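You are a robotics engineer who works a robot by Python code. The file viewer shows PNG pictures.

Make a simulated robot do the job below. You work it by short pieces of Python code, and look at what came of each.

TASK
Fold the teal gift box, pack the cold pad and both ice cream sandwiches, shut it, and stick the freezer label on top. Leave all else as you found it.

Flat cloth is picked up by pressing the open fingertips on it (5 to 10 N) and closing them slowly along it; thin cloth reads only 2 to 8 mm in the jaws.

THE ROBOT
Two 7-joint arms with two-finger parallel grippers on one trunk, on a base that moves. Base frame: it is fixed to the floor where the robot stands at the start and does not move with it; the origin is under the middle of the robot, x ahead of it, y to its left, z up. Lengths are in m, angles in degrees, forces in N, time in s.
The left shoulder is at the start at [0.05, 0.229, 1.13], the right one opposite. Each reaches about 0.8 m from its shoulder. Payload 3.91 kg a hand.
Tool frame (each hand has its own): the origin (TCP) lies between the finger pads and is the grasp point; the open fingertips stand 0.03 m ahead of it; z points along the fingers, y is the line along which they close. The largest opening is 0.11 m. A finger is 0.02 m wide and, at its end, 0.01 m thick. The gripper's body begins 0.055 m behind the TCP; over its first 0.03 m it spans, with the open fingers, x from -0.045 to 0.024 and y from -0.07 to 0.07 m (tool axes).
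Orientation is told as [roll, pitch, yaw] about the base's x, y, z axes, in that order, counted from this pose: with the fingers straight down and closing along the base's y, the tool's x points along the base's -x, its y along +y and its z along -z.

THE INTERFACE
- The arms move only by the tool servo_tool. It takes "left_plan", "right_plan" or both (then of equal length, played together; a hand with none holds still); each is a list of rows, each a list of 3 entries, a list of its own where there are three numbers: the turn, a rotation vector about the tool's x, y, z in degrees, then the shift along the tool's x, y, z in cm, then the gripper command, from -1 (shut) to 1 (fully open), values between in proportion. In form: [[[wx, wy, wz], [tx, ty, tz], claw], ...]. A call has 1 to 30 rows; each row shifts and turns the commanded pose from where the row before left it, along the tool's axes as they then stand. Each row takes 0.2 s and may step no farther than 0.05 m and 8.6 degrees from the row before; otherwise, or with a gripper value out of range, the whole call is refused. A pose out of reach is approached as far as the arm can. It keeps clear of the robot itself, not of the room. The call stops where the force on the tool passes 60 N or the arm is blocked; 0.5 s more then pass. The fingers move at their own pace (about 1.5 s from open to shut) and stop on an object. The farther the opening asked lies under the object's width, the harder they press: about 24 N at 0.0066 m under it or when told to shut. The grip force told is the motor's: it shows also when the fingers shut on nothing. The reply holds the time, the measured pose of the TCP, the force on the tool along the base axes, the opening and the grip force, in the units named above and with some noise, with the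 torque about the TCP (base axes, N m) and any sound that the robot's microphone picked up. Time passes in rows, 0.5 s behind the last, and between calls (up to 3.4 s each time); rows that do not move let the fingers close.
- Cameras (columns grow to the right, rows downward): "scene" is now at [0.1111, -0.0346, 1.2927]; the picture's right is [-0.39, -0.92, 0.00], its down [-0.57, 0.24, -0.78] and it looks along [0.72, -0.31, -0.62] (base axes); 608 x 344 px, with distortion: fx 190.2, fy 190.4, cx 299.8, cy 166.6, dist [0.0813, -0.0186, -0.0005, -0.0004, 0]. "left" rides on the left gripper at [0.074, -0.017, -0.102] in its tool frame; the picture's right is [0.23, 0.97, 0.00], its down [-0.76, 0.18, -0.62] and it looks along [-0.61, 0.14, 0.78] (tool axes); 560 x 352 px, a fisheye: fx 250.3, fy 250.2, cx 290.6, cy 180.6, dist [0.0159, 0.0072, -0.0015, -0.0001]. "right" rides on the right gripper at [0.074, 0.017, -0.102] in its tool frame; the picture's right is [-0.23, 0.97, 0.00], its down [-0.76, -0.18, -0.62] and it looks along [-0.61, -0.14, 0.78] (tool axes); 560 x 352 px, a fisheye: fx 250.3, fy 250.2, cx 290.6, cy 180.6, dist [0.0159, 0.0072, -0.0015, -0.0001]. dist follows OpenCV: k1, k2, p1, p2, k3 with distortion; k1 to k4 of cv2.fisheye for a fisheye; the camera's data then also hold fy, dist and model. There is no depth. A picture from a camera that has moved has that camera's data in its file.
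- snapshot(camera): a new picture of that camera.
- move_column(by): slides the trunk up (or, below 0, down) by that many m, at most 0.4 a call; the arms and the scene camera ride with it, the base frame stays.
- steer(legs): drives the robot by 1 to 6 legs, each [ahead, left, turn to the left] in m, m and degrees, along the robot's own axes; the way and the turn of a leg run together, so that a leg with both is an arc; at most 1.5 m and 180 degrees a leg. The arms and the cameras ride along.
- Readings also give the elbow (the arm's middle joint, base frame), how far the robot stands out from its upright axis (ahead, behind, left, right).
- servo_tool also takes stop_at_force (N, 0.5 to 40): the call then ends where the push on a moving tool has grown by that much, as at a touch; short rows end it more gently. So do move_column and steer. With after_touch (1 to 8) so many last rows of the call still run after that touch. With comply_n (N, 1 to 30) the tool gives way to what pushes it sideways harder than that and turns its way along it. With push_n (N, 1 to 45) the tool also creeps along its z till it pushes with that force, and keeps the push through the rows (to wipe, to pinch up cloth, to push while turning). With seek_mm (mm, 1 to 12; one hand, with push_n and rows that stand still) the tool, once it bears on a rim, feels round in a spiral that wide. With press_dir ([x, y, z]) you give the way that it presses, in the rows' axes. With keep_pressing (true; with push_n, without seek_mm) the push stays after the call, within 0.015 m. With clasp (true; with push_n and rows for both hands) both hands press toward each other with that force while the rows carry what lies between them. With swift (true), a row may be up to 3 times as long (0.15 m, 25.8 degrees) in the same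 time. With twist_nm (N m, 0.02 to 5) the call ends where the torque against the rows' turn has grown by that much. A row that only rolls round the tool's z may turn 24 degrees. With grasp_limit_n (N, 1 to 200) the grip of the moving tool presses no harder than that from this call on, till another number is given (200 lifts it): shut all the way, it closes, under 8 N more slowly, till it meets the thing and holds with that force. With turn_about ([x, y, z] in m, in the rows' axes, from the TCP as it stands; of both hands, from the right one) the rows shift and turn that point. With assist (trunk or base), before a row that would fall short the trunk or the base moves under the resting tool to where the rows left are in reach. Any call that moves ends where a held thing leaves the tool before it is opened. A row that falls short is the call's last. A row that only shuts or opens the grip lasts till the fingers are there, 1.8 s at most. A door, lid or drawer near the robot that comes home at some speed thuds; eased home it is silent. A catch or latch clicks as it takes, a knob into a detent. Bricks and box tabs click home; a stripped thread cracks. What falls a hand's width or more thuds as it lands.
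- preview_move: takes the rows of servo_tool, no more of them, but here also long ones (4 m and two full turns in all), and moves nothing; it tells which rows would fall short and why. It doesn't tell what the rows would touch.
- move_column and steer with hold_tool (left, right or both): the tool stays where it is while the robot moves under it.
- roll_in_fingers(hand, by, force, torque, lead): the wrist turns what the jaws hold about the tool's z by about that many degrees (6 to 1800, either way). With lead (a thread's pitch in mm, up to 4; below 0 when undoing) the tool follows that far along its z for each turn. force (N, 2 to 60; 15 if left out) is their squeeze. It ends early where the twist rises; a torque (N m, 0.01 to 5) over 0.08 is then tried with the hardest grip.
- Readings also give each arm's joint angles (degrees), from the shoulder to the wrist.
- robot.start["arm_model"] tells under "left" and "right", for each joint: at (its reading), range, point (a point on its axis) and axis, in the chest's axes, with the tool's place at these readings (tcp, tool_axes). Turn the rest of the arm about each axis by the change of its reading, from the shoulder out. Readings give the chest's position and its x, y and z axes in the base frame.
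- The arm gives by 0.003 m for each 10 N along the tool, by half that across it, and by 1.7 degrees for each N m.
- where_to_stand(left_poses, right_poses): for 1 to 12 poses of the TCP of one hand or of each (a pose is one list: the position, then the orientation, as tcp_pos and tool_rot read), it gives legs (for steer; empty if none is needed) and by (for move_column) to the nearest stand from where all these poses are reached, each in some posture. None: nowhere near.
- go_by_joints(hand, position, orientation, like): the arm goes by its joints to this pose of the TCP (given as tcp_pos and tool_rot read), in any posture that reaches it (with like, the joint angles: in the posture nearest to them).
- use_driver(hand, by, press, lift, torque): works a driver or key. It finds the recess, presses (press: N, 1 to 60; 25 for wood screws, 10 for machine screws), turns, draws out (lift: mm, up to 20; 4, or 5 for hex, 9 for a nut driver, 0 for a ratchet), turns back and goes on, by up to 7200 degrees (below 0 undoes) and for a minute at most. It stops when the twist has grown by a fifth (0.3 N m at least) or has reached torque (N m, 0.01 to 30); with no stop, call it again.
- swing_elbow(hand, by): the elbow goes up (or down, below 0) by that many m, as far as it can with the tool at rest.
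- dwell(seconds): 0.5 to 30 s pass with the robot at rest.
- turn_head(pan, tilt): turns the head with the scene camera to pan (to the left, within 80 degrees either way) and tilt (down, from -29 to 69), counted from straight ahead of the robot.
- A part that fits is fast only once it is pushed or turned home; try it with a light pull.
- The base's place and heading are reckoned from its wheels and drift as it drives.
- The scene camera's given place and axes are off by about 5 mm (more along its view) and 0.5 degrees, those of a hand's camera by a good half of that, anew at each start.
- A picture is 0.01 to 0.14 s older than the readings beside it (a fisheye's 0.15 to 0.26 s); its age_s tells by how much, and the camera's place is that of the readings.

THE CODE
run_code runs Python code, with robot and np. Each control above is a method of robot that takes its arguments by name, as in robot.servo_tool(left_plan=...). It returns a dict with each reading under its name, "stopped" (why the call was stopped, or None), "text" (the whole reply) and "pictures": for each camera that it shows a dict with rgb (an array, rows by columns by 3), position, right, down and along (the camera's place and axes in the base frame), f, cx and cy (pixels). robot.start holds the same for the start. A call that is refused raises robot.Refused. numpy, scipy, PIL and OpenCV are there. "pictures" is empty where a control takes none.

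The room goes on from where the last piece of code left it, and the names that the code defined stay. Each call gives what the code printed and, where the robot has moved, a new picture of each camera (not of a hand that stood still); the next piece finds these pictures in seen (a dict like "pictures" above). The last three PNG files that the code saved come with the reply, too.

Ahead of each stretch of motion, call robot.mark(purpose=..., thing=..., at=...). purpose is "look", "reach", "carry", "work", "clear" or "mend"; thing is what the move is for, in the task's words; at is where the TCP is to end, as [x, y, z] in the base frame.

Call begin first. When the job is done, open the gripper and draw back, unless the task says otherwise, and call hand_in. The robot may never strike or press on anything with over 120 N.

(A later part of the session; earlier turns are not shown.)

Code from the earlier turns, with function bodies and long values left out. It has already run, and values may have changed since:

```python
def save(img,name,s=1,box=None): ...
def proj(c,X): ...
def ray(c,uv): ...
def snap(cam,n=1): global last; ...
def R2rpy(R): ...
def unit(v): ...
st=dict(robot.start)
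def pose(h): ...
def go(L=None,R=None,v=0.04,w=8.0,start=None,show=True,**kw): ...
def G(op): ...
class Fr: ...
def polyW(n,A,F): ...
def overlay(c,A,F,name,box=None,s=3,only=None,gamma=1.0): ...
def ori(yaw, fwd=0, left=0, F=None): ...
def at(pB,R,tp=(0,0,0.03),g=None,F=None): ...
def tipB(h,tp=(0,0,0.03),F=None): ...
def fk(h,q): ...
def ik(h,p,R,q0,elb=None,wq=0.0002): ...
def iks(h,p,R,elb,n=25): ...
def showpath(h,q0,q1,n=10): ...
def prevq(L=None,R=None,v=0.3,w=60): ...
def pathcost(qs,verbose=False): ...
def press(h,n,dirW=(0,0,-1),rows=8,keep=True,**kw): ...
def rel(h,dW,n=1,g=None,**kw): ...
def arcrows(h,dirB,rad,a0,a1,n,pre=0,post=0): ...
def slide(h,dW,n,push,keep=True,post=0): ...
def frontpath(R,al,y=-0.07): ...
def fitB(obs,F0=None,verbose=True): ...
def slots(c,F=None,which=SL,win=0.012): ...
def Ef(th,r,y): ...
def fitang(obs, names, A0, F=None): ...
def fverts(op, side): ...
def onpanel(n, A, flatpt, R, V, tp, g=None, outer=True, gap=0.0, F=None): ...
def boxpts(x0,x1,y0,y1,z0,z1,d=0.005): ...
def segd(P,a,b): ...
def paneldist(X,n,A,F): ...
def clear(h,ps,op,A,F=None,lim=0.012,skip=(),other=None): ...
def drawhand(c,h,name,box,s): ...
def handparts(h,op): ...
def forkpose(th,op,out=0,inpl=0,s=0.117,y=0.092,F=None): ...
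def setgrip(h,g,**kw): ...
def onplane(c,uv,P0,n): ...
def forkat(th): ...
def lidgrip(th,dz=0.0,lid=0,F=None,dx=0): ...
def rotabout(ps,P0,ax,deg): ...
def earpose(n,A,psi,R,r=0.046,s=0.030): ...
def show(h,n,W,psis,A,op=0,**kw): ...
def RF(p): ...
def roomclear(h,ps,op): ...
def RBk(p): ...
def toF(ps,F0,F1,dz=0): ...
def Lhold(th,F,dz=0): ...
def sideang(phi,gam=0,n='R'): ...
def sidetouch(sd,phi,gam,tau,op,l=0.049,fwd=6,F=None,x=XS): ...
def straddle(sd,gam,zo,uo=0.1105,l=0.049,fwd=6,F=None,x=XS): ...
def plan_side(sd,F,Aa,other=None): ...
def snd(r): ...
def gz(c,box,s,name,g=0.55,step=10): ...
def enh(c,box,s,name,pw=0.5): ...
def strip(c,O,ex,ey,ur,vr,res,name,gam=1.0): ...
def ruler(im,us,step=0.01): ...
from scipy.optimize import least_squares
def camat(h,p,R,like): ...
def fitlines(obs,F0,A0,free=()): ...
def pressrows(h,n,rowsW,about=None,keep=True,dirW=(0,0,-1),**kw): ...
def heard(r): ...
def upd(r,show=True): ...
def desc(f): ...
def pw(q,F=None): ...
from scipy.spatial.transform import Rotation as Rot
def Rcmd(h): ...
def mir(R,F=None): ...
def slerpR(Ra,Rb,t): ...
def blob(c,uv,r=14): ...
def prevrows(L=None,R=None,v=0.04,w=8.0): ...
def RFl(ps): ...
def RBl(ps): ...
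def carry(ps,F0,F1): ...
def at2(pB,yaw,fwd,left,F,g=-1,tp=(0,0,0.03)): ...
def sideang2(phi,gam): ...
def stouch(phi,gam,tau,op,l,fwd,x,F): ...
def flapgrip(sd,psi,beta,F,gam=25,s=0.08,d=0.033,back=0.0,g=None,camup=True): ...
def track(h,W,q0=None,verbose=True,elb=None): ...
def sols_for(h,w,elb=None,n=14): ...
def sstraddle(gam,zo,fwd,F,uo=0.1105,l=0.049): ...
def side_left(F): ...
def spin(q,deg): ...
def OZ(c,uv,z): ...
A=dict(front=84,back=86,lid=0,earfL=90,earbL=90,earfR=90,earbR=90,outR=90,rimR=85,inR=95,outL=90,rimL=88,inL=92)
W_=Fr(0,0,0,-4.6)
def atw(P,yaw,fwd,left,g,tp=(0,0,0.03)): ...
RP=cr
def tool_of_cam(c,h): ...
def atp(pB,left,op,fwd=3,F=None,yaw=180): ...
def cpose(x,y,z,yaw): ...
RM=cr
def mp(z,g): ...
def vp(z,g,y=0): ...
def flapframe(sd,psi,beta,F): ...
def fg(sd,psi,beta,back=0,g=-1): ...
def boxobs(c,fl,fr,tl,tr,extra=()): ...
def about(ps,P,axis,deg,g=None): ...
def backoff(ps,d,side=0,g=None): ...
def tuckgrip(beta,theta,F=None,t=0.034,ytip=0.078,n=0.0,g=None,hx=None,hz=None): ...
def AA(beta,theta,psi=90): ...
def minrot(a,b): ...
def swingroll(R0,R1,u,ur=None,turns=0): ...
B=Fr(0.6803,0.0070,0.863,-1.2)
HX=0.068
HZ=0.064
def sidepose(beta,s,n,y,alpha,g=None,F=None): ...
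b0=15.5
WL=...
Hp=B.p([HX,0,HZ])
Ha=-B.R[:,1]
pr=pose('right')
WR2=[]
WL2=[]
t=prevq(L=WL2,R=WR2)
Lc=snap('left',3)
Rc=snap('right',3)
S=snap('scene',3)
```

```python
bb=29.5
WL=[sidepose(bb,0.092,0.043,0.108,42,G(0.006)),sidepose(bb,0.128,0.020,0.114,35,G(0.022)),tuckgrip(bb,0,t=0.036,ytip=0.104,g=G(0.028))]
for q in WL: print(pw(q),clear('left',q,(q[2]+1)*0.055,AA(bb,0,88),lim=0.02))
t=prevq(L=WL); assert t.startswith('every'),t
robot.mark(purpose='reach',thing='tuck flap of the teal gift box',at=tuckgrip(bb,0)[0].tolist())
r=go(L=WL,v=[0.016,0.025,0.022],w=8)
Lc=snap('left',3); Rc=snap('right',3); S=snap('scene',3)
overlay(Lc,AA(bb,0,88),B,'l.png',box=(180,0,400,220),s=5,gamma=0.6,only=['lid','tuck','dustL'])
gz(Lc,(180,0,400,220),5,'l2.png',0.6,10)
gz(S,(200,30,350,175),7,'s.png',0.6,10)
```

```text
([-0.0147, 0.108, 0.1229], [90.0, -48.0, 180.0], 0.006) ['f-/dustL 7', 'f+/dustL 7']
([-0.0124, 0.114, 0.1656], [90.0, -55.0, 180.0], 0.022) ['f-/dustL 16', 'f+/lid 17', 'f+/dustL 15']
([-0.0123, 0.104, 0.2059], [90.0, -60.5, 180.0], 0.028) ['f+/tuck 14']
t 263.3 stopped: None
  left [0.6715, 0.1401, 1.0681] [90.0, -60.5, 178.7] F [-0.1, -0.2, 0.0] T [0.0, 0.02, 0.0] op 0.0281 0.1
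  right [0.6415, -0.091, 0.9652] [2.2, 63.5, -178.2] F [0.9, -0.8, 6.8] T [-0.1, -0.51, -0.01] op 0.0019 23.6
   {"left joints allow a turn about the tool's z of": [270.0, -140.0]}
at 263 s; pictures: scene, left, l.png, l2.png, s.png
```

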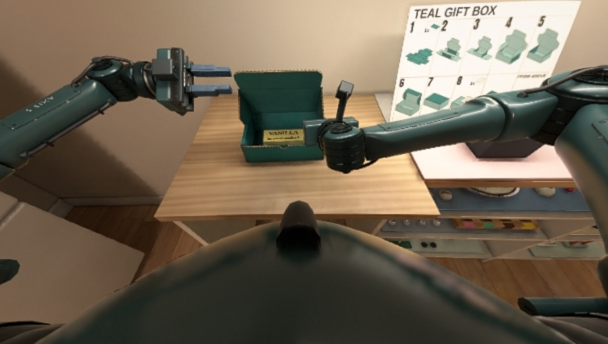

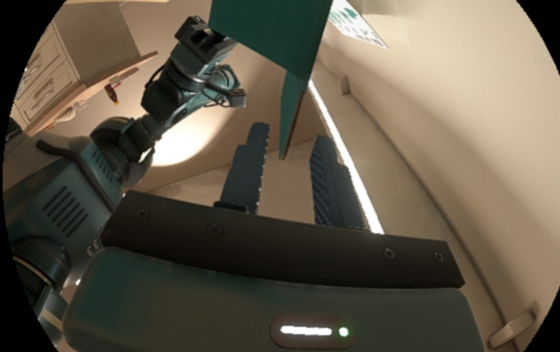

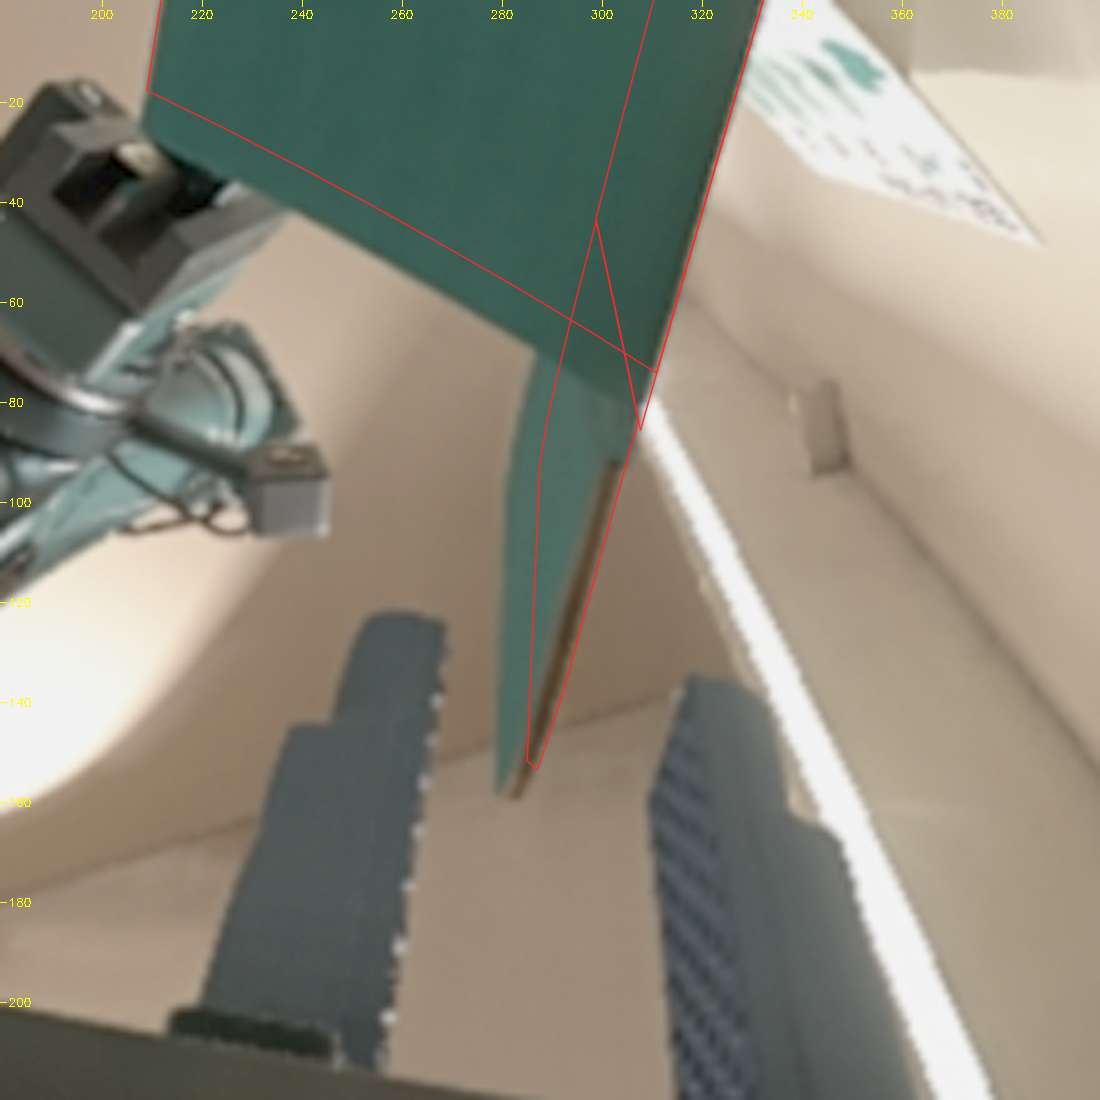

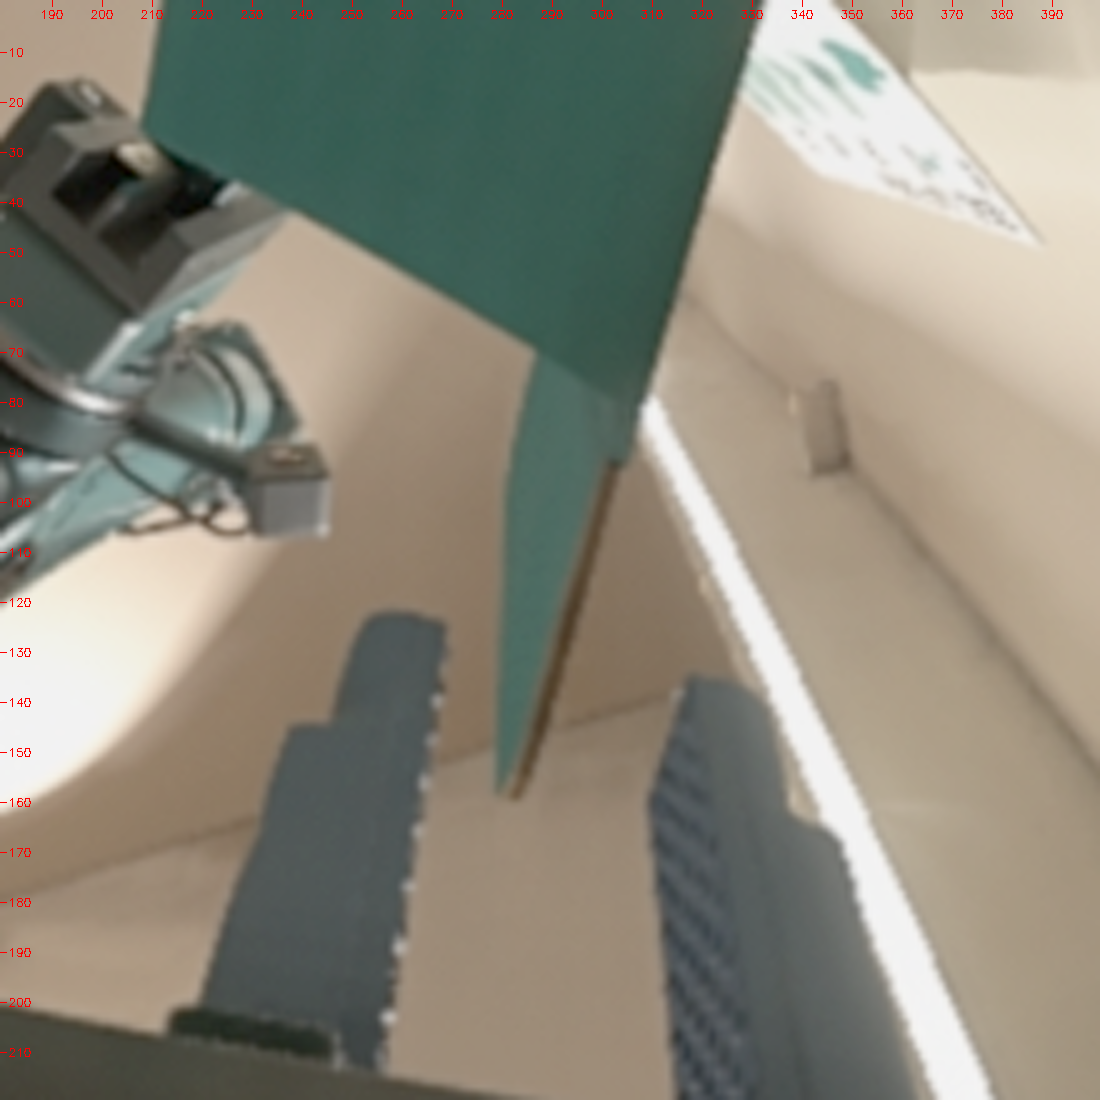

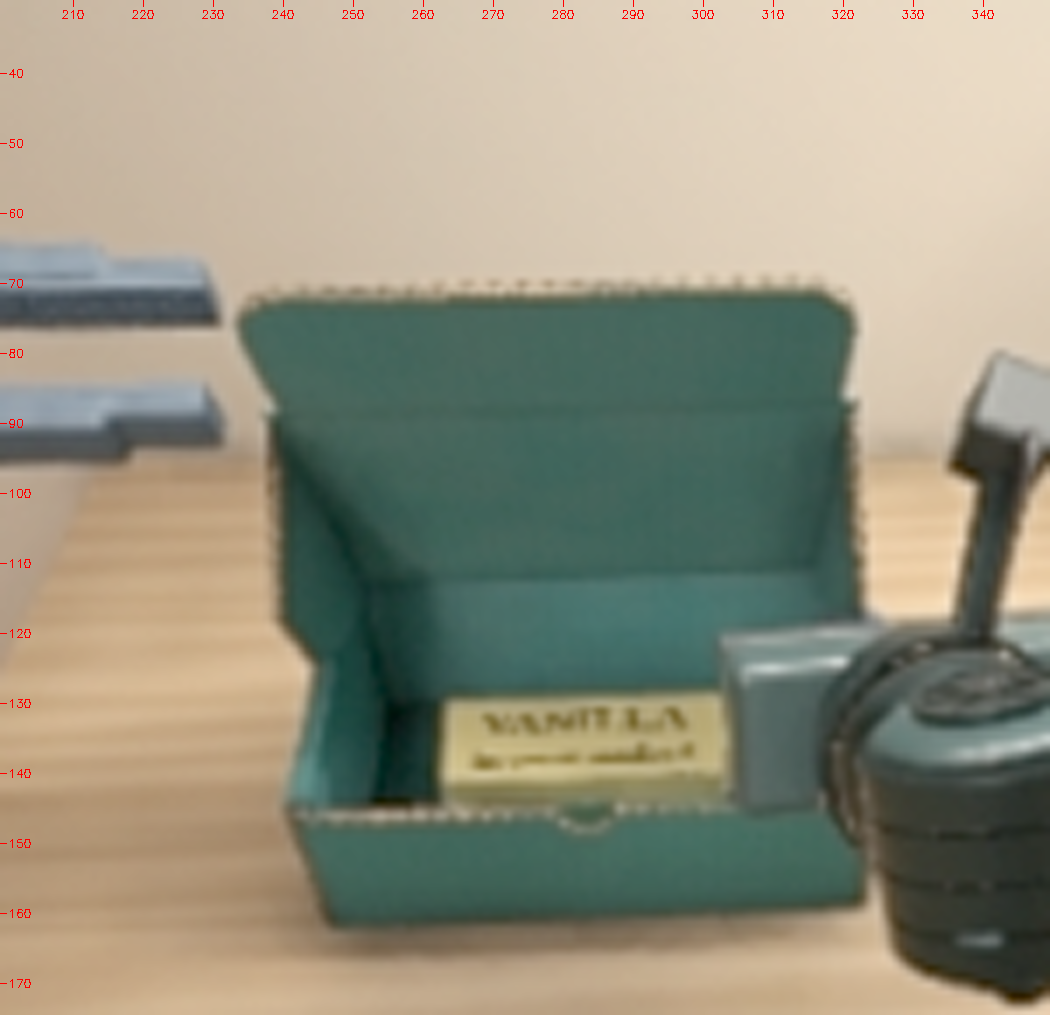

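```python
def lfix(c):
    c=dict(c); c['position']=np.array(c['position'])+0.001*np.array(c['right'])-0.0018*np.array(c['down']); return c
Lf=lfix(Lc); pl=pose('left'); pr=pose('right')
print(proj(Lf,pl[0]+np.array([[.0095,-.014,.03],[.0095,.014,.03]])@pl[1].T))
P={}
for nm,uv,y in [('lid corner',(304,91.5),0.096),('tuck a',(301.5,92.5),0.092),('tuck b',(292.5,127),0.092),('tuck c',(283.5,157),0.088),('lid top',(330.5,3),0.096),('flap tip',(208,26),0.103)]:
    P[nm]=B.inv(onplane(Lf,uv,B.p([0,y,0]),B.R[:,1])[0]); print(nm,np.round(P[nm],4))
d=P['tuck c']-P['tuck a']; print('tuck dir',np.degrees(np.arctan2(-d[0],d[2])))
d=P['lid corner']-P['lid top']; print('lid dir',np.degrees(np.arctan2(-d[0],d[2])))
print('model C',np.round(np.array([HX,HZ])+0.127*np.array([-np.sin(np.radians(30)),np.cos(np.radians(30))]),4), 'tip now',np.round(tipB('left'),4))
```

```text
[[268.0802 125.7314]
 [314.7566 135.5199]]
lid corner [0.0058 0.096  0.1779]
tuck a [0.004  0.092  0.1795]
tuck b [-0.0073  0.092   0.1999]
tuck c [-0.0202  0.088   0.2223]
lid top [0.0318 0.096  0.1334]
flap tip [-0.03    0.103   0.1259]
tuck dir 29.513103817582454
lid dir 30.322714030039094
model C [0.0045 0.174 ] tip now [-0.0116  0.1029  0.2051]
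at 263 s; pictures: none, as the robot has not moved
```

```python
HX=0.070; HZ=0.0655; LL=0.130
def tuckgrip(beta,theta,F=None,t=0.034,ytip=0.077,n=0.0,g=None):
    F=F or B; b=np.radians(beta); a=np.radians(beta+theta)
    es=np.array([-np.sin(b),0,np.cos(b)]); et=np.array([-np.sin(a),0,np.cos(a)]); no=np.array([np.cos(a),0,np.sin(a)])
    tip=np.array([HX,0,HZ])+LL*es+t*et+n*no+[0,ytip,0]
    z=np.array([0,-1.,0]); x=-et; R=F.R@np.c_[x,np.cross(z,x),z]
    return (F.p(tip)-0.03*R[:,2],R,g)
q=tuckgrip(30,0,g=G(0.012)); print(pw(q))
WL=[q,(None,None,-1)]
t=prevq(L=WL); assert t.startswith('every'),t
robot.mark(purpose='reach',thing='tuck flap of the teal gift box',at=q[0].tolist())
r=go(L=WL,v=0.010,w=8,grasp_limit_n=200)
Lc=snap('left',3); S=snap('scene',3)
gz(Lc,(180,0,400,220),5,'l2.png',0.6,10)
gz(S,(200,30,350,175),7,'s.png',0.6,10)
```

```text
([-0.012, 0.077, 0.2075], [90.0, -60.0, 180.0], 0.012)
t 264.7 stopped: None
  left [0.6693, 0.1151, 1.0719] [89.7, -60.1, 179.3] F [0.6, 0.0, -0.2] T [0.16, -0.01, -0.17] op 0.0024 24.1
  right [0.6415, -0.091, 0.9652] [2.2, 63.5, -178.2] F [-0.2, -0.1, 6.2] T [-0.13, -0.51, -0.03] op 0.0019 24.2
   {"left joints allow a turn about the tool's z of": [270.0, -150.0]}
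at 265 s; pictures: scene, left, l2.png, s.png
```

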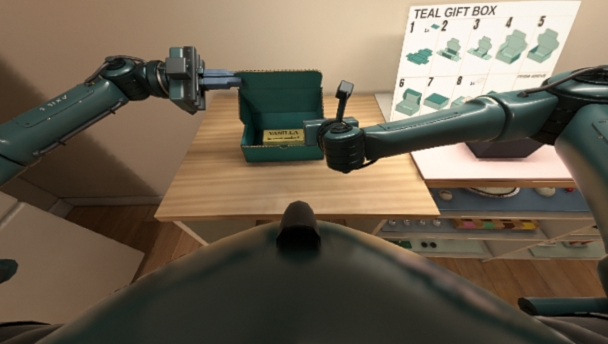

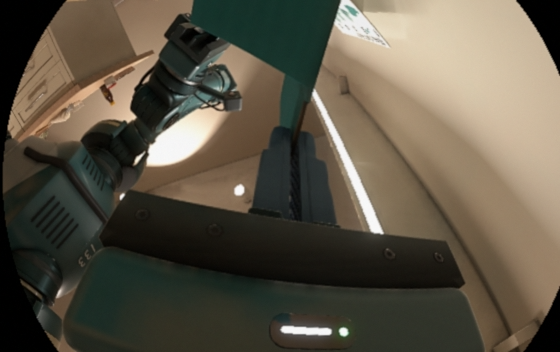

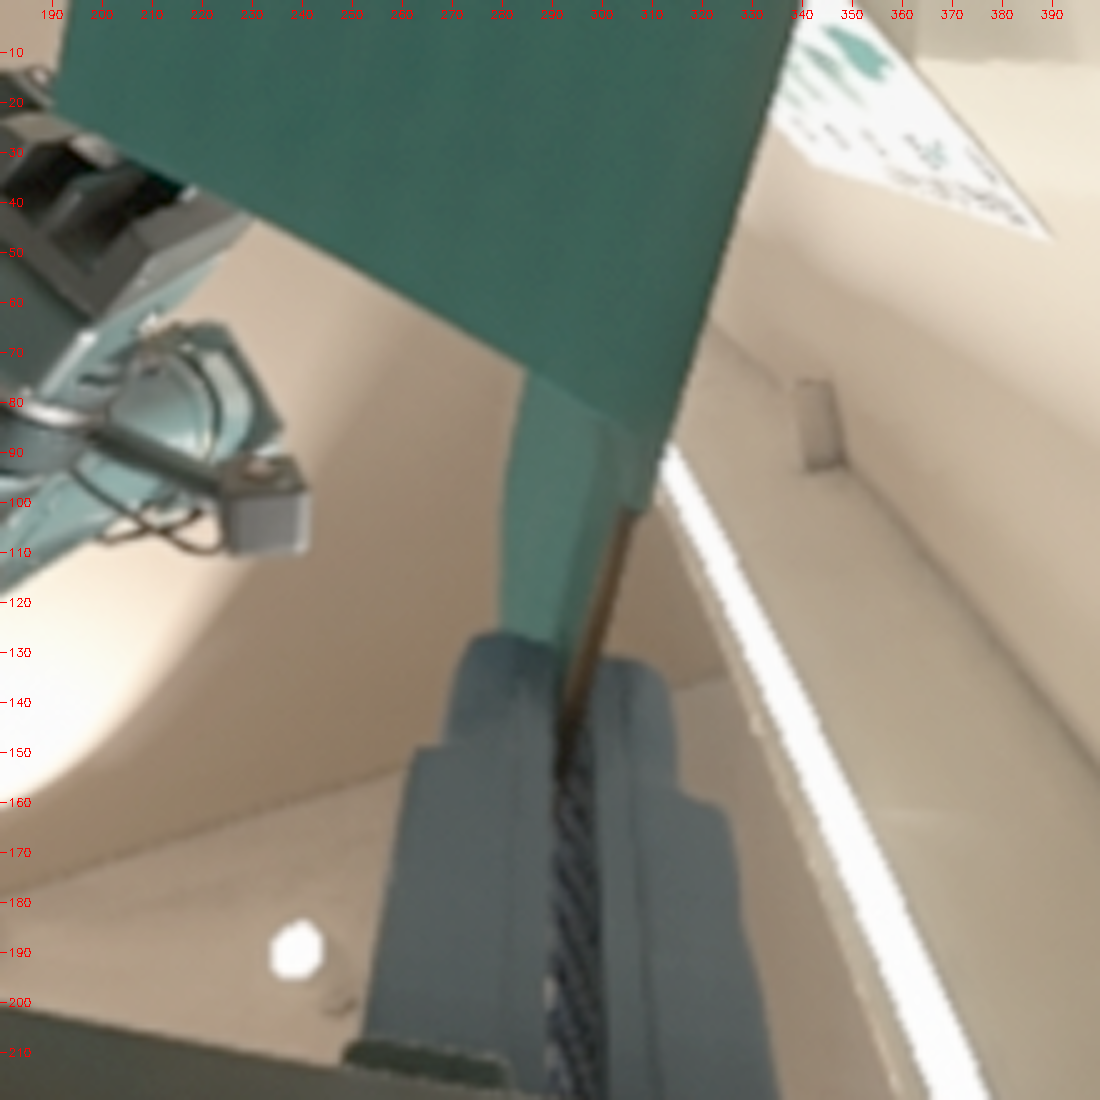

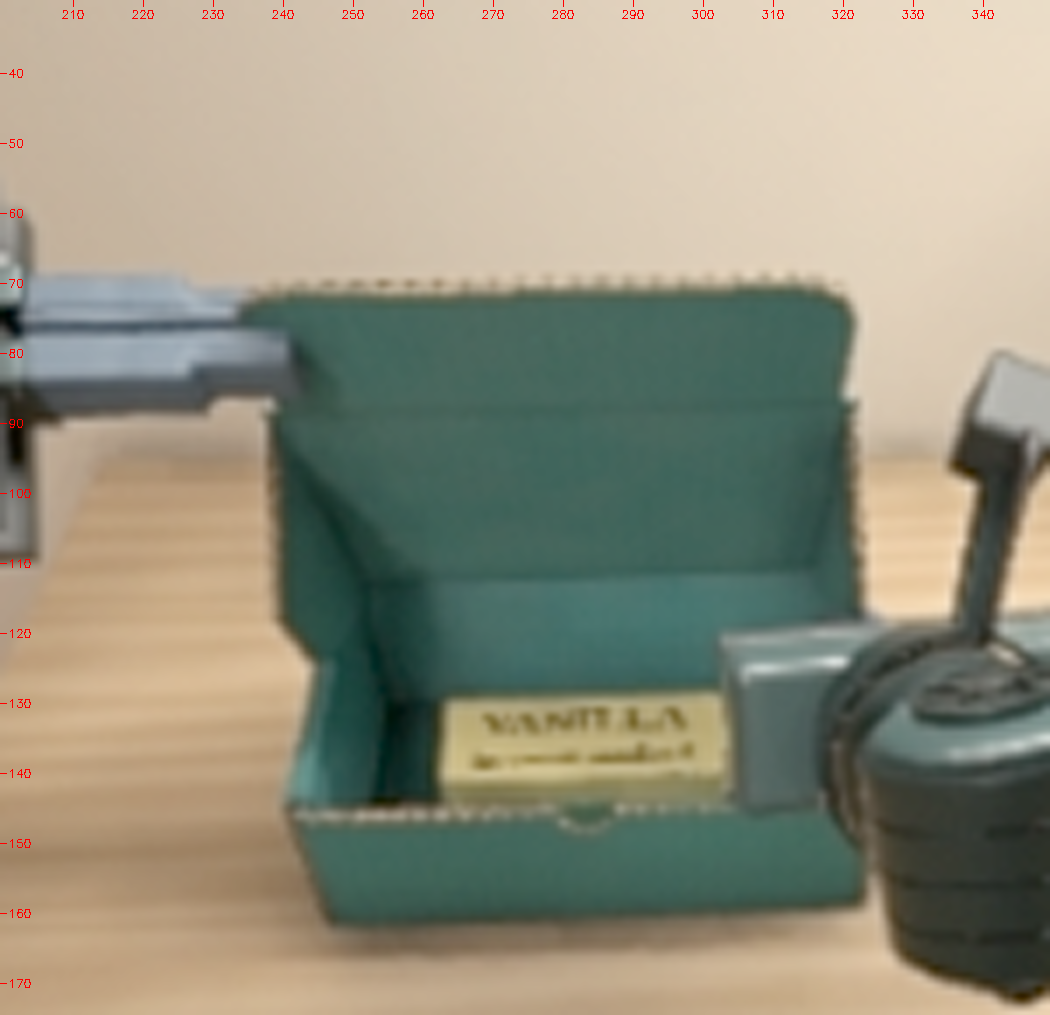

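```python
pr=pose('right'); print(pw(pr))
bt=[(30,0),(30,0),(34,2),(41,6),(46,14),(49.5,32),(52,52),(54.5,72),(57,92)]
WL=[None,None]+[tuckgrip(b,t,g=-1) for b,t in bt[2:]]
WR=[(None,None,G(0.014)),backoff(pr,0.032,0,G(0.014))]
for tip,fw,g in [((-0.055,-0.135,0.115),56,0.010),((-0.052,-0.160,0.145),44,0.005),((-0.040,-0.160,0.175),30,0),((-0.030,-0.135,0.190),18,0),((-0.025,-0.095,0.190),10,0),((-0.022,-0.055,0.175),6,0),((-0.022,-0.030,0.158),5,0)]:
    WR.append(at2(tip,180,fw,0,B,G(g)))
for (b,t),qr,ql in list(zip(bt,WR,WL))[1:]:
    ql=ql or pose('left')
    print(b,t,pw(qr),clear('right',qr,(qr[2]+1)*.055,AA(b,t,88),lim=0.025,other=(ql,0.003)))
track('right',WR[1:])
print(prevq(L=WL,R=WR))
```

```text
([-0.0099, -0.0985, 0.0888], [2.2, 63.5, -177.0], None)
30 0 ([-0.0385, -0.0988, 0.1031], [2.2, 63.5, -177.0], 0.014) ['f-/dustR 10', 'f+/dustR 8', 'f+/rimR 24']
34 2 ([-0.055, -0.135, 0.115], [-0.0, 56.0, 180.0], 0.01) []
41 6 ([-0.052, -0.16, 0.145], [0.0, 44.0, 180.0], 0.005) []
46 14 ([-0.04, -0.16, 0.175], [0.0, 30.0, 180.0], 0.0) []
49.5 32 ([-0.03, -0.135, 0.19], [0.0, 18.0, 180.0], 0.0) []
52 52 ([-0.025, -0.095, 0.19], [0.0, 10.0, 180.0], 0.0) []
54.5 72 ([-0.022, -0.055, 0.175], [0.0, 6.0, 180.0], 0.0) []
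57 92 ([-0.022, -0.03, 0.158], [0.0, 5.0, 180.0], 0.0) ['f-/lid 20', 'f-/tuck 21', 'f+/lid 20', 'f+/tuck 21']
   [  87.   30. -102.  130. -163.   92.  100.] err 0.0000 0.0 margin 1 elbow [ 0.46 -0.38  1.11]
   [  91.   39.  -98.  135. -151.   89.   96.] err 0.0000 0.0 margin 9 elbow [ 0.43 -0.42  1.13]
   [  96.   44.  -89.  130. -127.   86.   84.] err 0.0000 0.0 margin 14 elbow [ 0.41 -0.44  1.16]
   [ 100.   40.  -82.  116. -106.   90.   72.] err 0.0000 0.0 margin 25 elbow [ 0.42 -0.43  1.18]
   [101.  31. -80. 100. -94.  96.  66.] err 0.0000 0.0 margin 19 elbow [ 0.45 -0.39  1.19]
   [101.  21. -80.  88. -89. 100.  64.] err 0.0000 0.0 margin 15 elbow [ 0.47 -0.34  1.19]
   [100.  13. -81.  80. -88. 100.  64.] err 0.0000 0.0 margin 15 elbow [ 0.49 -0.3   1.19]
   [ 99.   9. -82.  76. -88.  99.  64.] err 0.0000 0.0 margin 16 elbow [ 0.49 -0.28  1.18]
every row is in reach
at 265 s; pictures: scene
```

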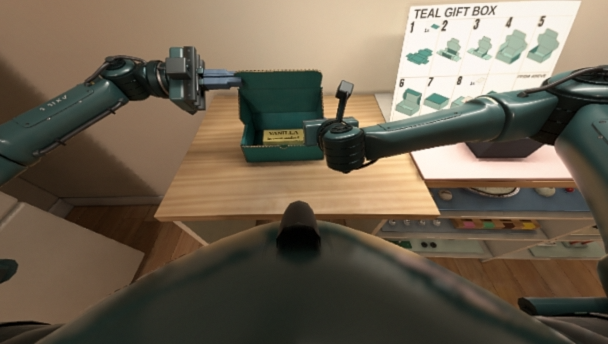

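```python
robot.mark(purpose='work',thing='lid and tuck flap of the teal gift box',at=WL[-1][0].tolist())
r=go(L=WL[:6],R=WR[:6],v=[0.02,0.016,0.016,0.014,0.014,0.014],w=7)
Lc=snap('left',3); S=snap('scene',3); Rc=snap('right',2)
def AA(beta,theta,psi=90):
    a=dict(A); a['lid']=beta+90-A['back']; a['tuck']=theta; a['dustL']=psi; a['dustR']=psi; return a
overlay(lfix(Lc),AA(49.5,32,88),B,'l.png',s=2,gamma=0.6,only=['lid','tuck','dustL','outL','front'])
gz(S,(200,30,350,175),7,'s.png',0.6,10)
print(np.round(tipB('left'),4),pw(WL[5]))
```

```text
t 269.2 stopped: None
  left [0.6214, 0.1139, 1.0167] [90.1, -8.5, 178.8] F [-0.5, 0.2, 0.6] T [0.03, 0.25, 0.0] op 0.0021 24.2
  right [0.6409, -0.1267, 1.0788] [-0.4, 16.8, 179.0] F [-0.2, -0.9, -0.4] T [-0.03, -0.01, -0.02] op 0.0 18.7
   {"left joints allow a turn about the tool's z of": [210.0, -210.0], "right joints allow a turn about the tool's z of": [110.0, -230.0]}
[-0.0611  0.0756  0.1538] ([-0.0625, 0.077, 0.155], [90.0, -8.5, 180.0], 0.0)
at 269 s; pictures: scene, right, left, l.png, s.png
```

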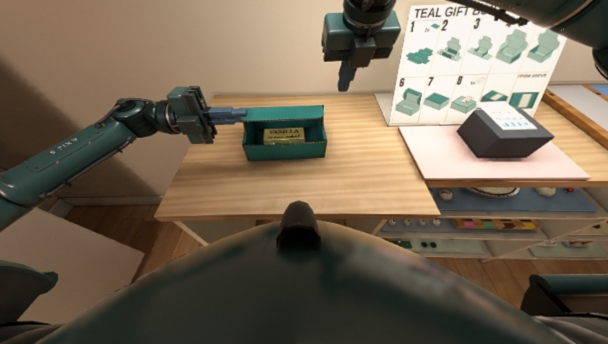

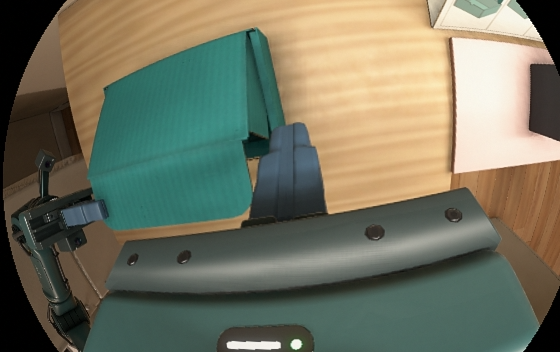

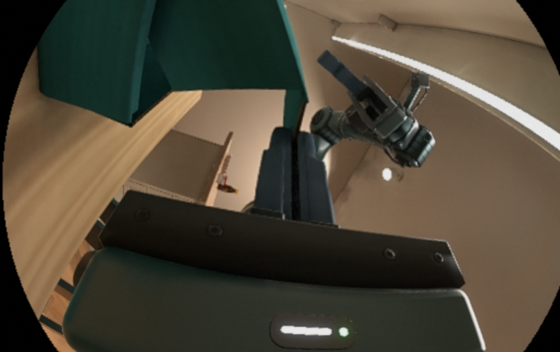

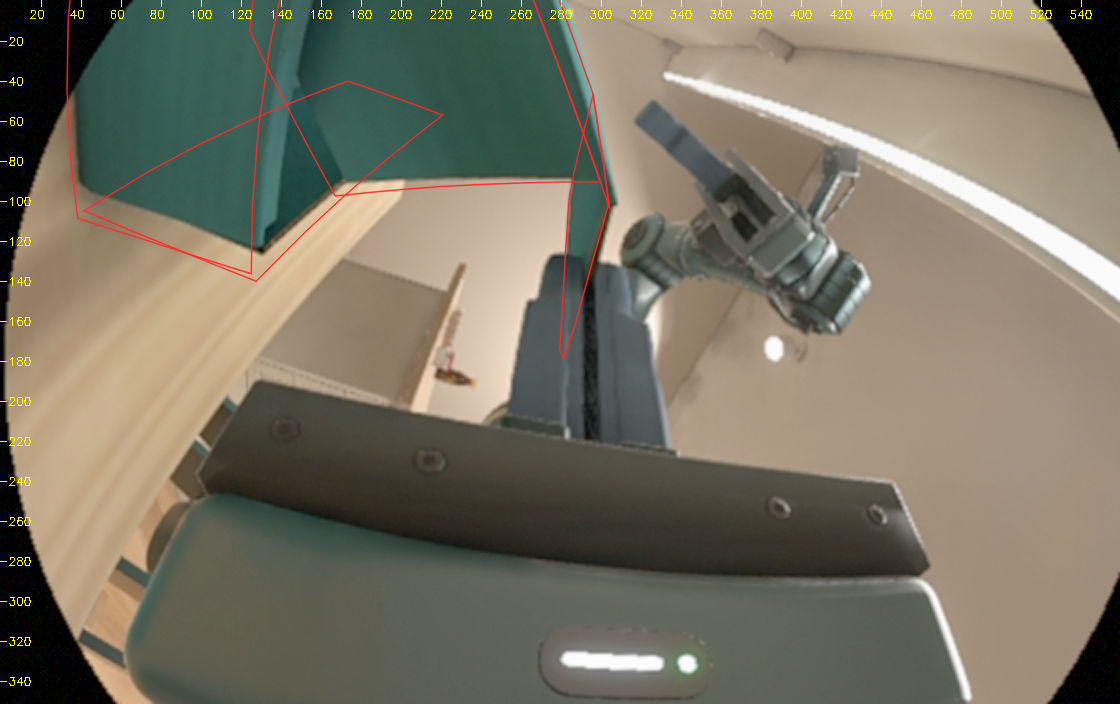

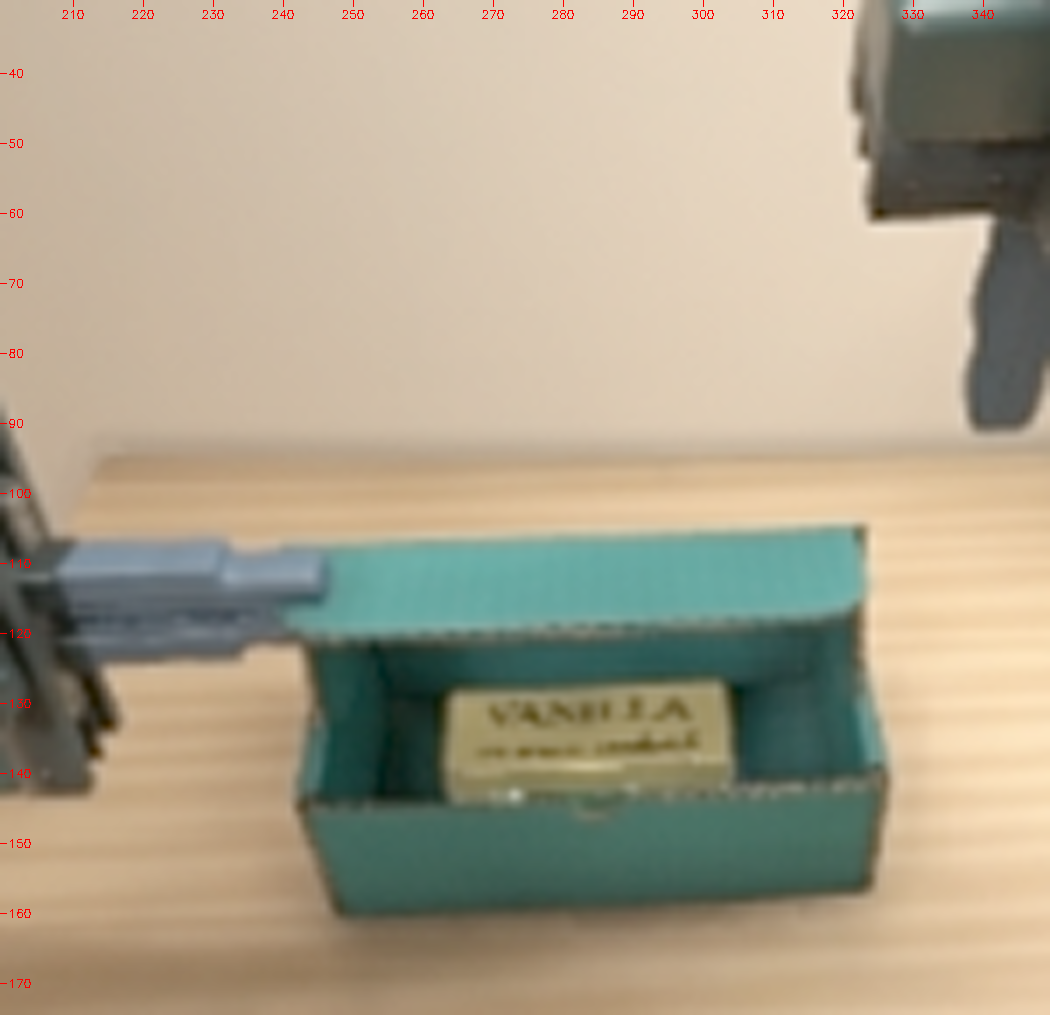

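```python
gz(Lc,(20,0,200,140),6,'l.png',0.5,10)
gz(Rc,(190,10,310,240),5,'r.png',0.6,10)
gz(Rc,(60,70,180,250),6,'r2.png',0.6,10)
```

```text
at 269 s; pictures: l.png, r.png, r2.png
```

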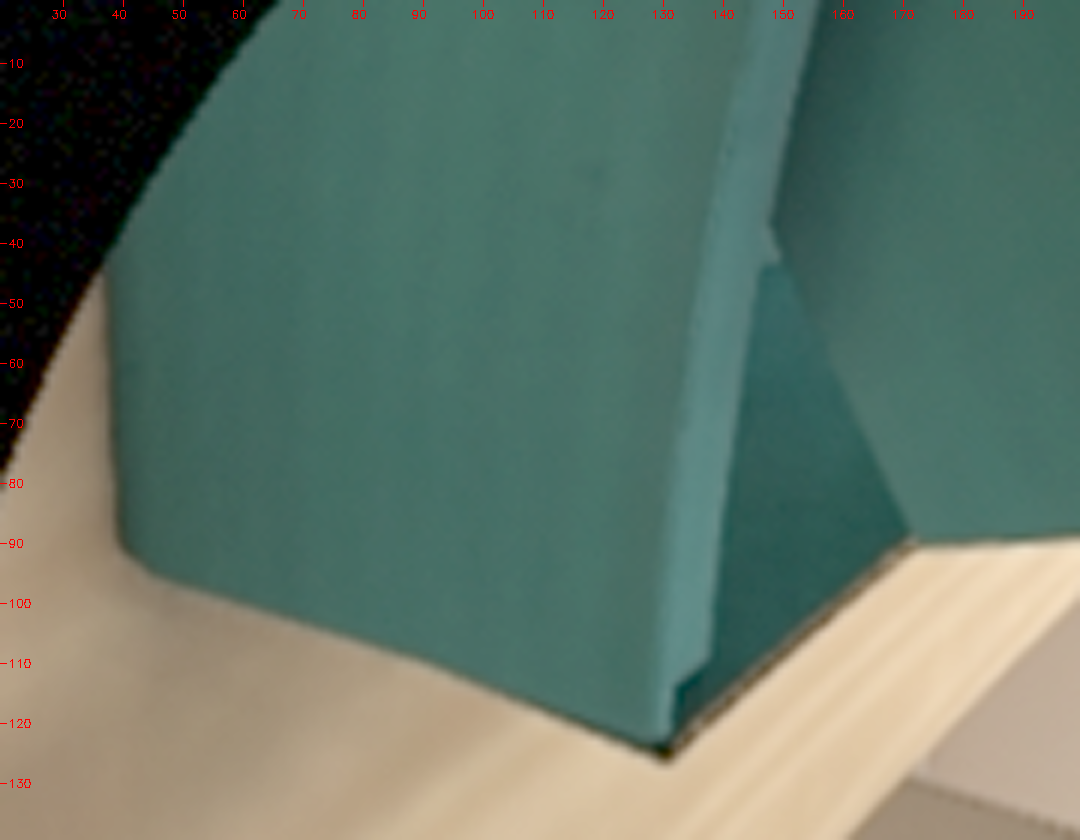

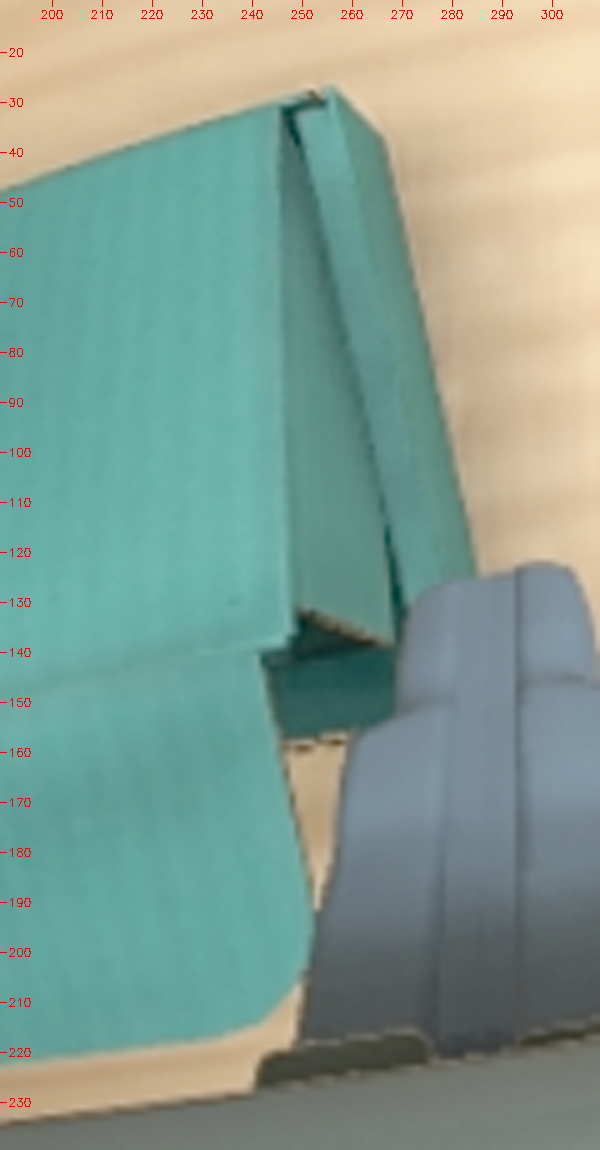

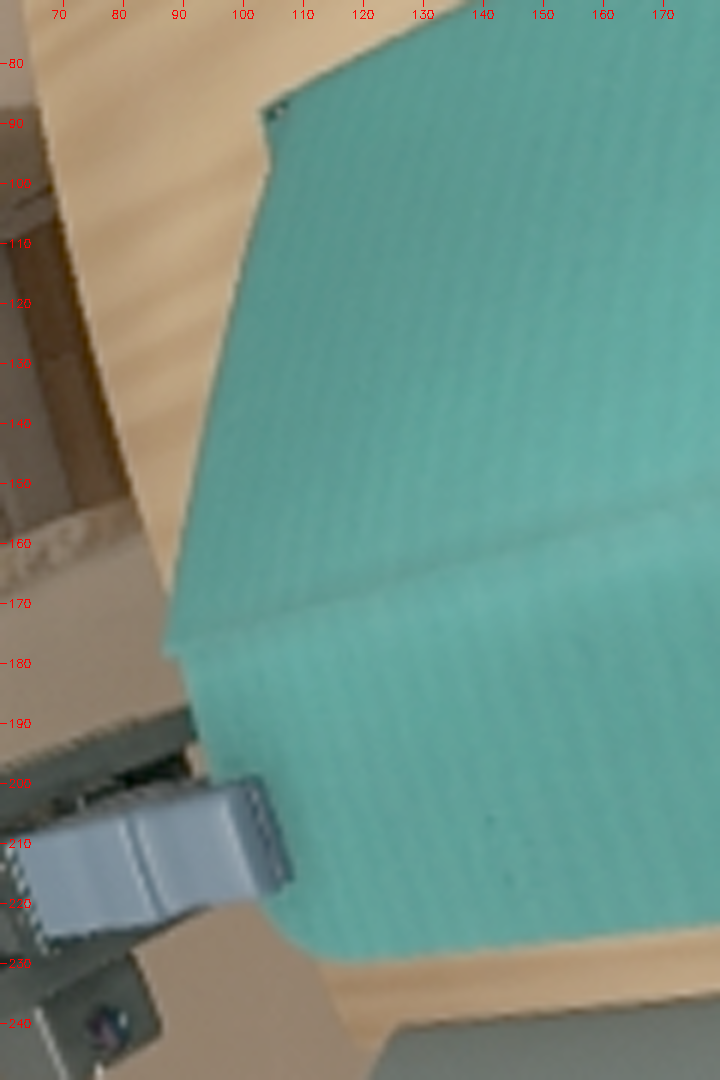

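```python
def rfix(c):
    c=dict(c); c['position']=np.array(c['position'])-0.0005*np.array(c['right'])+0.0025*np.array(c['down']); return c
def fit6(obs,F0,beta0,theta0,LLv=None,prior=(0.004,0.004)):
    # obs: (cam,uv,part,P0,P1); parts: box / lid(s,y,n) / tuck(t,y,n)
    def pt(part,P,x):
        P=np.array(P,float)
        if part!='box':
            b=np.radians(x[6]); es=np.array([-np.sin(b),0,np.cos(b)]); no=np.array([np.cos(b),0,np.sin(b)]); H=np.array([x[8],0,HZ])
            if part=='lid': P=H+P[0]*x[9]*es+P[2]*no+[0,P[1],0]
            else:
                a=b+np.radians(x[7]); P=H+x[9]*es+P[0]*np.array([-np.sin(a),0,np.cos(a)])+P[2]*np.array([np.cos(a),0,np.sin(a)])+[0,P[1],0]
        Q=Rot.from_euler('xyz',x[3:6],degrees=True).as_matrix(); piv=np.array([-0.066,0,-0.004])
        return F0.p(Q@(P-piv)+piv+x[:3])
    def res(x):
        out=[]
        for cc,uv,pn,P0,P1 in obs:
            o=np.array(cc['position']); d=np.array(ray(cc,uv)).reshape(3); a=pt(pn,P0,x)
            if P1 is None: out+=list(((a-o)-d*np.dot(a-o,d))*1000)
            else: out.append(np.dot(a-o,unit(np.cross(pt(pn,P1,x)-a,d)))*1000)
        return np.array(out+[x[2]/0.002,x[3]/1.0,(x[8]-HX)/0.003,(x[9]-LL)/0.003])
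    s=least_squares(res,[0,0,0,0,0,0,beta0,theta0,HX,LL],x_scale=[.001]*3+[.3]*3+[1,1,.001,.001])
    x=s.x; print('shift',np.round(x[:3],4),'rpy',np.round(x[3:6],1),'beta %.1f theta %.1f HX %.4f L %.4f'%tuple(x[6:])); print(np.round(s.fun,1))
    return x,pt
Lf=lfix(Lc); Rf=rfix(Rc)
rimLo=((0.066,0.1095,0.068),(-0.066,0.1095,0.068)); rimRo=((0.066,-0.1095,0.068),(-0.066,-0.1095,0.068))
obs=[(Lf,(129,123),'box',(-0.067,0.1095,0.068),None),(Lf,(144,2),'box')+rimLo,(Lf,(39.5,91),'box',(-0.067,0.1095,-0.003),None),(Lf,(37.3,50),'box',(0.066,0.1095,-0.003),(-0.066,0.1095,-0.003)),
     (Rf,(255.5,27),'box',(0.067,-0.1095,0.068),None),(Rf,(103,87.5),'box',(0.067,0.1095,0.068),None),(Rf,(277,124),'box')+rimRo,(Rf,(266.5,38),'box',(0.067,-0.1095,-0.003),None),(Rf,(284.5,122),'box',(0.066,-0.1095,-0.003),(-0.066,-0.1095,-0.003)),
     (Rf,(247.5,139),'lid',(1,-0.096,0.0015),None),(Rf,(86.5,178),'lid',(1,0.096,0.0015),None),(Rf,(246,31),'lid',(0,-0.096,0.0015),None),(Lf,(306,102),'lid',(1,0.096,0),None),(Lf,(279,3),'lid',(0,0.096,0.0015),(1,0.096,0.0015)),
     (Rf,(220,218.5),'tuck',(0.061,-0.07,0.0015),(0.061,0.07,0.0015)),(Rf,(125,230),'tuck',(0.061,-0.07,0.0015),(0.061,0.07,0.0015)),(Rf,(251,185),'tuck',(0,-0.092,0),(0.03,-0.092,0))]
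x,ptf=fit6(obs,B,49.5,32)
print('front wall top edge, left cam', [np.round(B.inv(OZ(Lf,uv,B.o[2]+0.0625)),4) for uv in [(131,125),(150,108),(171,90)]])
print('front wall top edge, right cam', np.round(B.inv(OZ(Rf,(253,158.5),B.o[2]+0.0625)),4))
print('C',np.round(B.inv(ptf('tuck',(0,0.09,0),x)),4),np.round(B.inv(ptf('tuck',(0,-0.09,0),x)),4),'T',np.round(B.inv(ptf('tuck',(0.061,0.07,0),x)),4))
```

```text
shift [ 0.0068 -0.0005  0.0031] rpy [-0.2 -0.3 -1.1] beta 50.8 theta 27.7 HX 0.0653 L 0.1292
[-0.8  0.1  0.9  1.2 -1.7  2.9 -1.3 -2.9  0.2 -1.6 -0.2  1.7  0.4  0.9  0.9  0.2 -2.1 -0.2  1.7  1.   0.7  0.1  0.  -0.8 -1.1  0.7  1.   0.4 -1.   0.6  1.2
 -0.2  1.  -0.9  0.1  1.5 -0.2 -1.6 -0.3]
front wall top edge, left cam [array([-0.0691,  0.094 ,  0.0625]), array([-0.0693,  0.0696,  0.0625]), array([-0.0691,  0.0354,  0.0625])]
front wall top edge, right cam [-0.0697 -0.0712  0.0625]
C [-0.0271  0.0893  0.1502] [-0.0305 -0.0907  0.1507] T [-0.0873  0.0705  0.1621]
at 269 s; pictures: none, as the robot has not moved
```

```python
gz(Lc,(240,60,340,170),9,'l.png',0.45,10)
pl=pose('left')
def toolpt(c,uv,y,F=None):
    F=F or B; X=onplane(c,uv,F.p([0,y,0]),F.R[:,1])[0]; return np.round(pl[1].T@(X-pl[0]),4),np.round(F.inv(X),4)
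for nm,uv,y in [('flap tip',(171.5,90.3),0.0985),('flap mid',(230,87.7),0.098),('flap near root',(283,89.5),0.097),('lid corner',(306,102),0.096),('finger back',(269,148),0.101)]:
    print(nm,toolpt(Lf,uv,y))
```

```text
flap tip (array([ 0.0309, -0.0634,  0.007 ]), array([-0.0399,  0.0985,  0.0864]))
flap mid (array([ 0.0362, -0.0351,  0.0076]), array([-0.0305,  0.098 ,  0.1136]))
flap near root (array([ 0.0397, -0.0115,  0.0086]), array([-0.0235,  0.097 ,  0.1365]))
lid corner (array([0.0359, 0.0003, 0.0096]), array([-0.0256,  0.096 ,  0.1487]))
finger back (array([ 0.0103, -0.012 ,  0.0046]), array([-0.0527,  0.101 ,  0.1404]))
at 269 s; pictures: l.png
```

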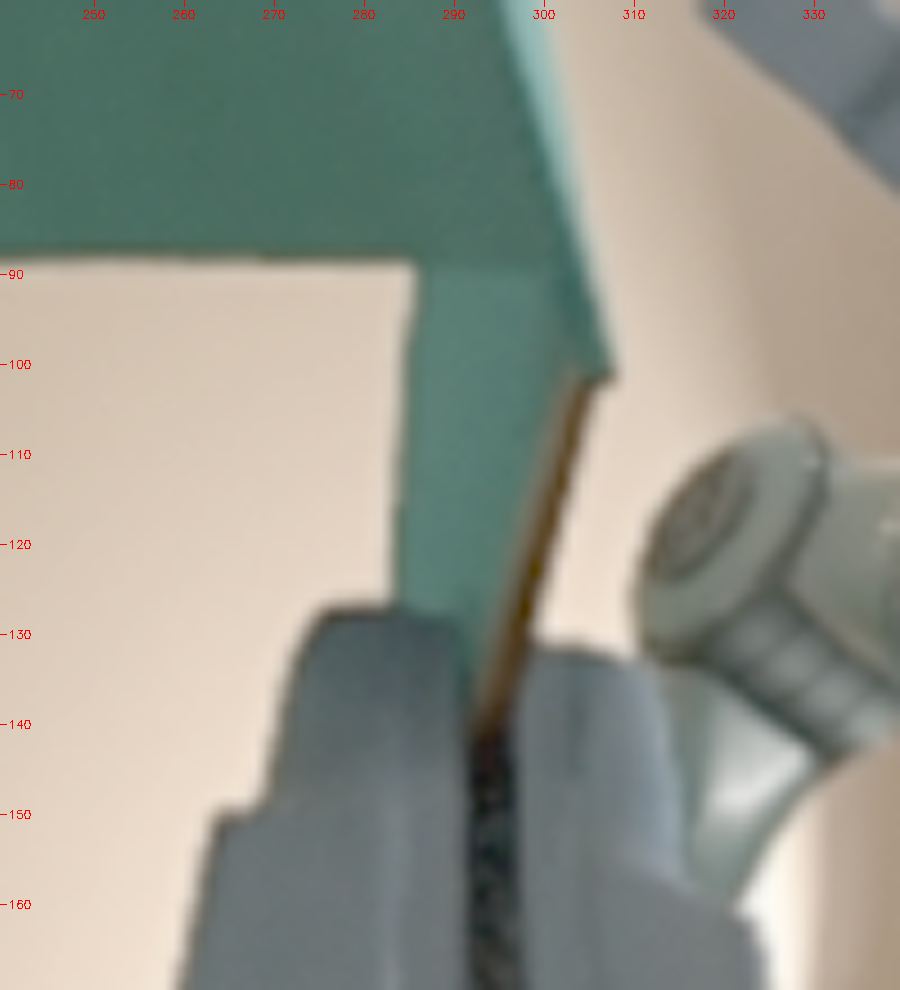

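```python
print(st['right_joint angles'],st['left_joint angles'])
for h,P,lf,yaw in [('right',(0.688,-0.545,0.947),-90,0),('right',(0.684,-0.575,0.947),90,0),('left',(0.688,-0.545,0.947),-90,0)]:
    R=Rot.from_euler('z',-4.8,degrees=True).as_matrix()@ori(yaw,0,lf,W_); p=np.array(P)-0.03*R[:,2]
    print(h,np.round(R[:,2],2),np.round(R[:,0],2))
    try: print(sols_for(h,p,R))
    except Exception as e: print('err',e)
    print(robot.where_to_stand(**{h+'_poses':[list(map(float,p))+list(map(float,R2rpy(R)))]}))
save(RP['rgb'],'a.png',2); save(RM['rgb'],'b.png',2); gz(S,(380,60,600,200),5,'c.png',0.8,20)
```

```text
[103.0, 30.8, -82.9, 99.0, -91.7, 94.3, 64.5] [41.3, 56.8, -46.7, 100.7, -26.9, 53.5, 13.6]
right [-0.16 -0.99 -0.  ] [-0.99  0.16  0.  ]
err matmul: Input operand 1 does not have enough dimensions (has 0, gufunc core with signature (n?,k),(k,m?)->(n?,m?) requires 1)
{'stopped': None, 'text': 'legs: [[0.075, 0.0, 0.0]]\nby: -0.1', 'legs': [[0.075, 0.0, 0.0]], 'by': -0.1, 'pictures': {}}
right [ 0.16  0.99 -0.  ] [-0.99  0.16  0.  ]
err matmul: Input operand 1 does not have enough dimensions (has 0, gufunc core with signature (n?,k),(k,m?)->(n?,m?) requires 1)
{'stopped': None, 'text': 'legs: [[0.075, -0.3, 0.0]]\nby: -0.1', 'legs': [[0.075, -0.3, 0.0]], 'by': -0.1, 'pictures': {}}
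left [-0.16 -0.99 -0.  ] [-0.99  0.16  0.  ]
err matmul: Input operand 1 does not have enough dimensions (has 0, gufunc core with signature (n?,k),(k,m?)->(n?,m?) requires 1)
{'stopped': None, 'text': 'legs: [[0.075, -0.3, 0.0], [0.0, 0.0, -15.0]]\nby: 0.0', 'legs': [[0.075, -0.3, 0.0], [0.0, 0.0, -15.0]], 'by': 0.0, 'pictures': {}}
at 269 s; pictures: scene, a.png, b.png, c.png
```

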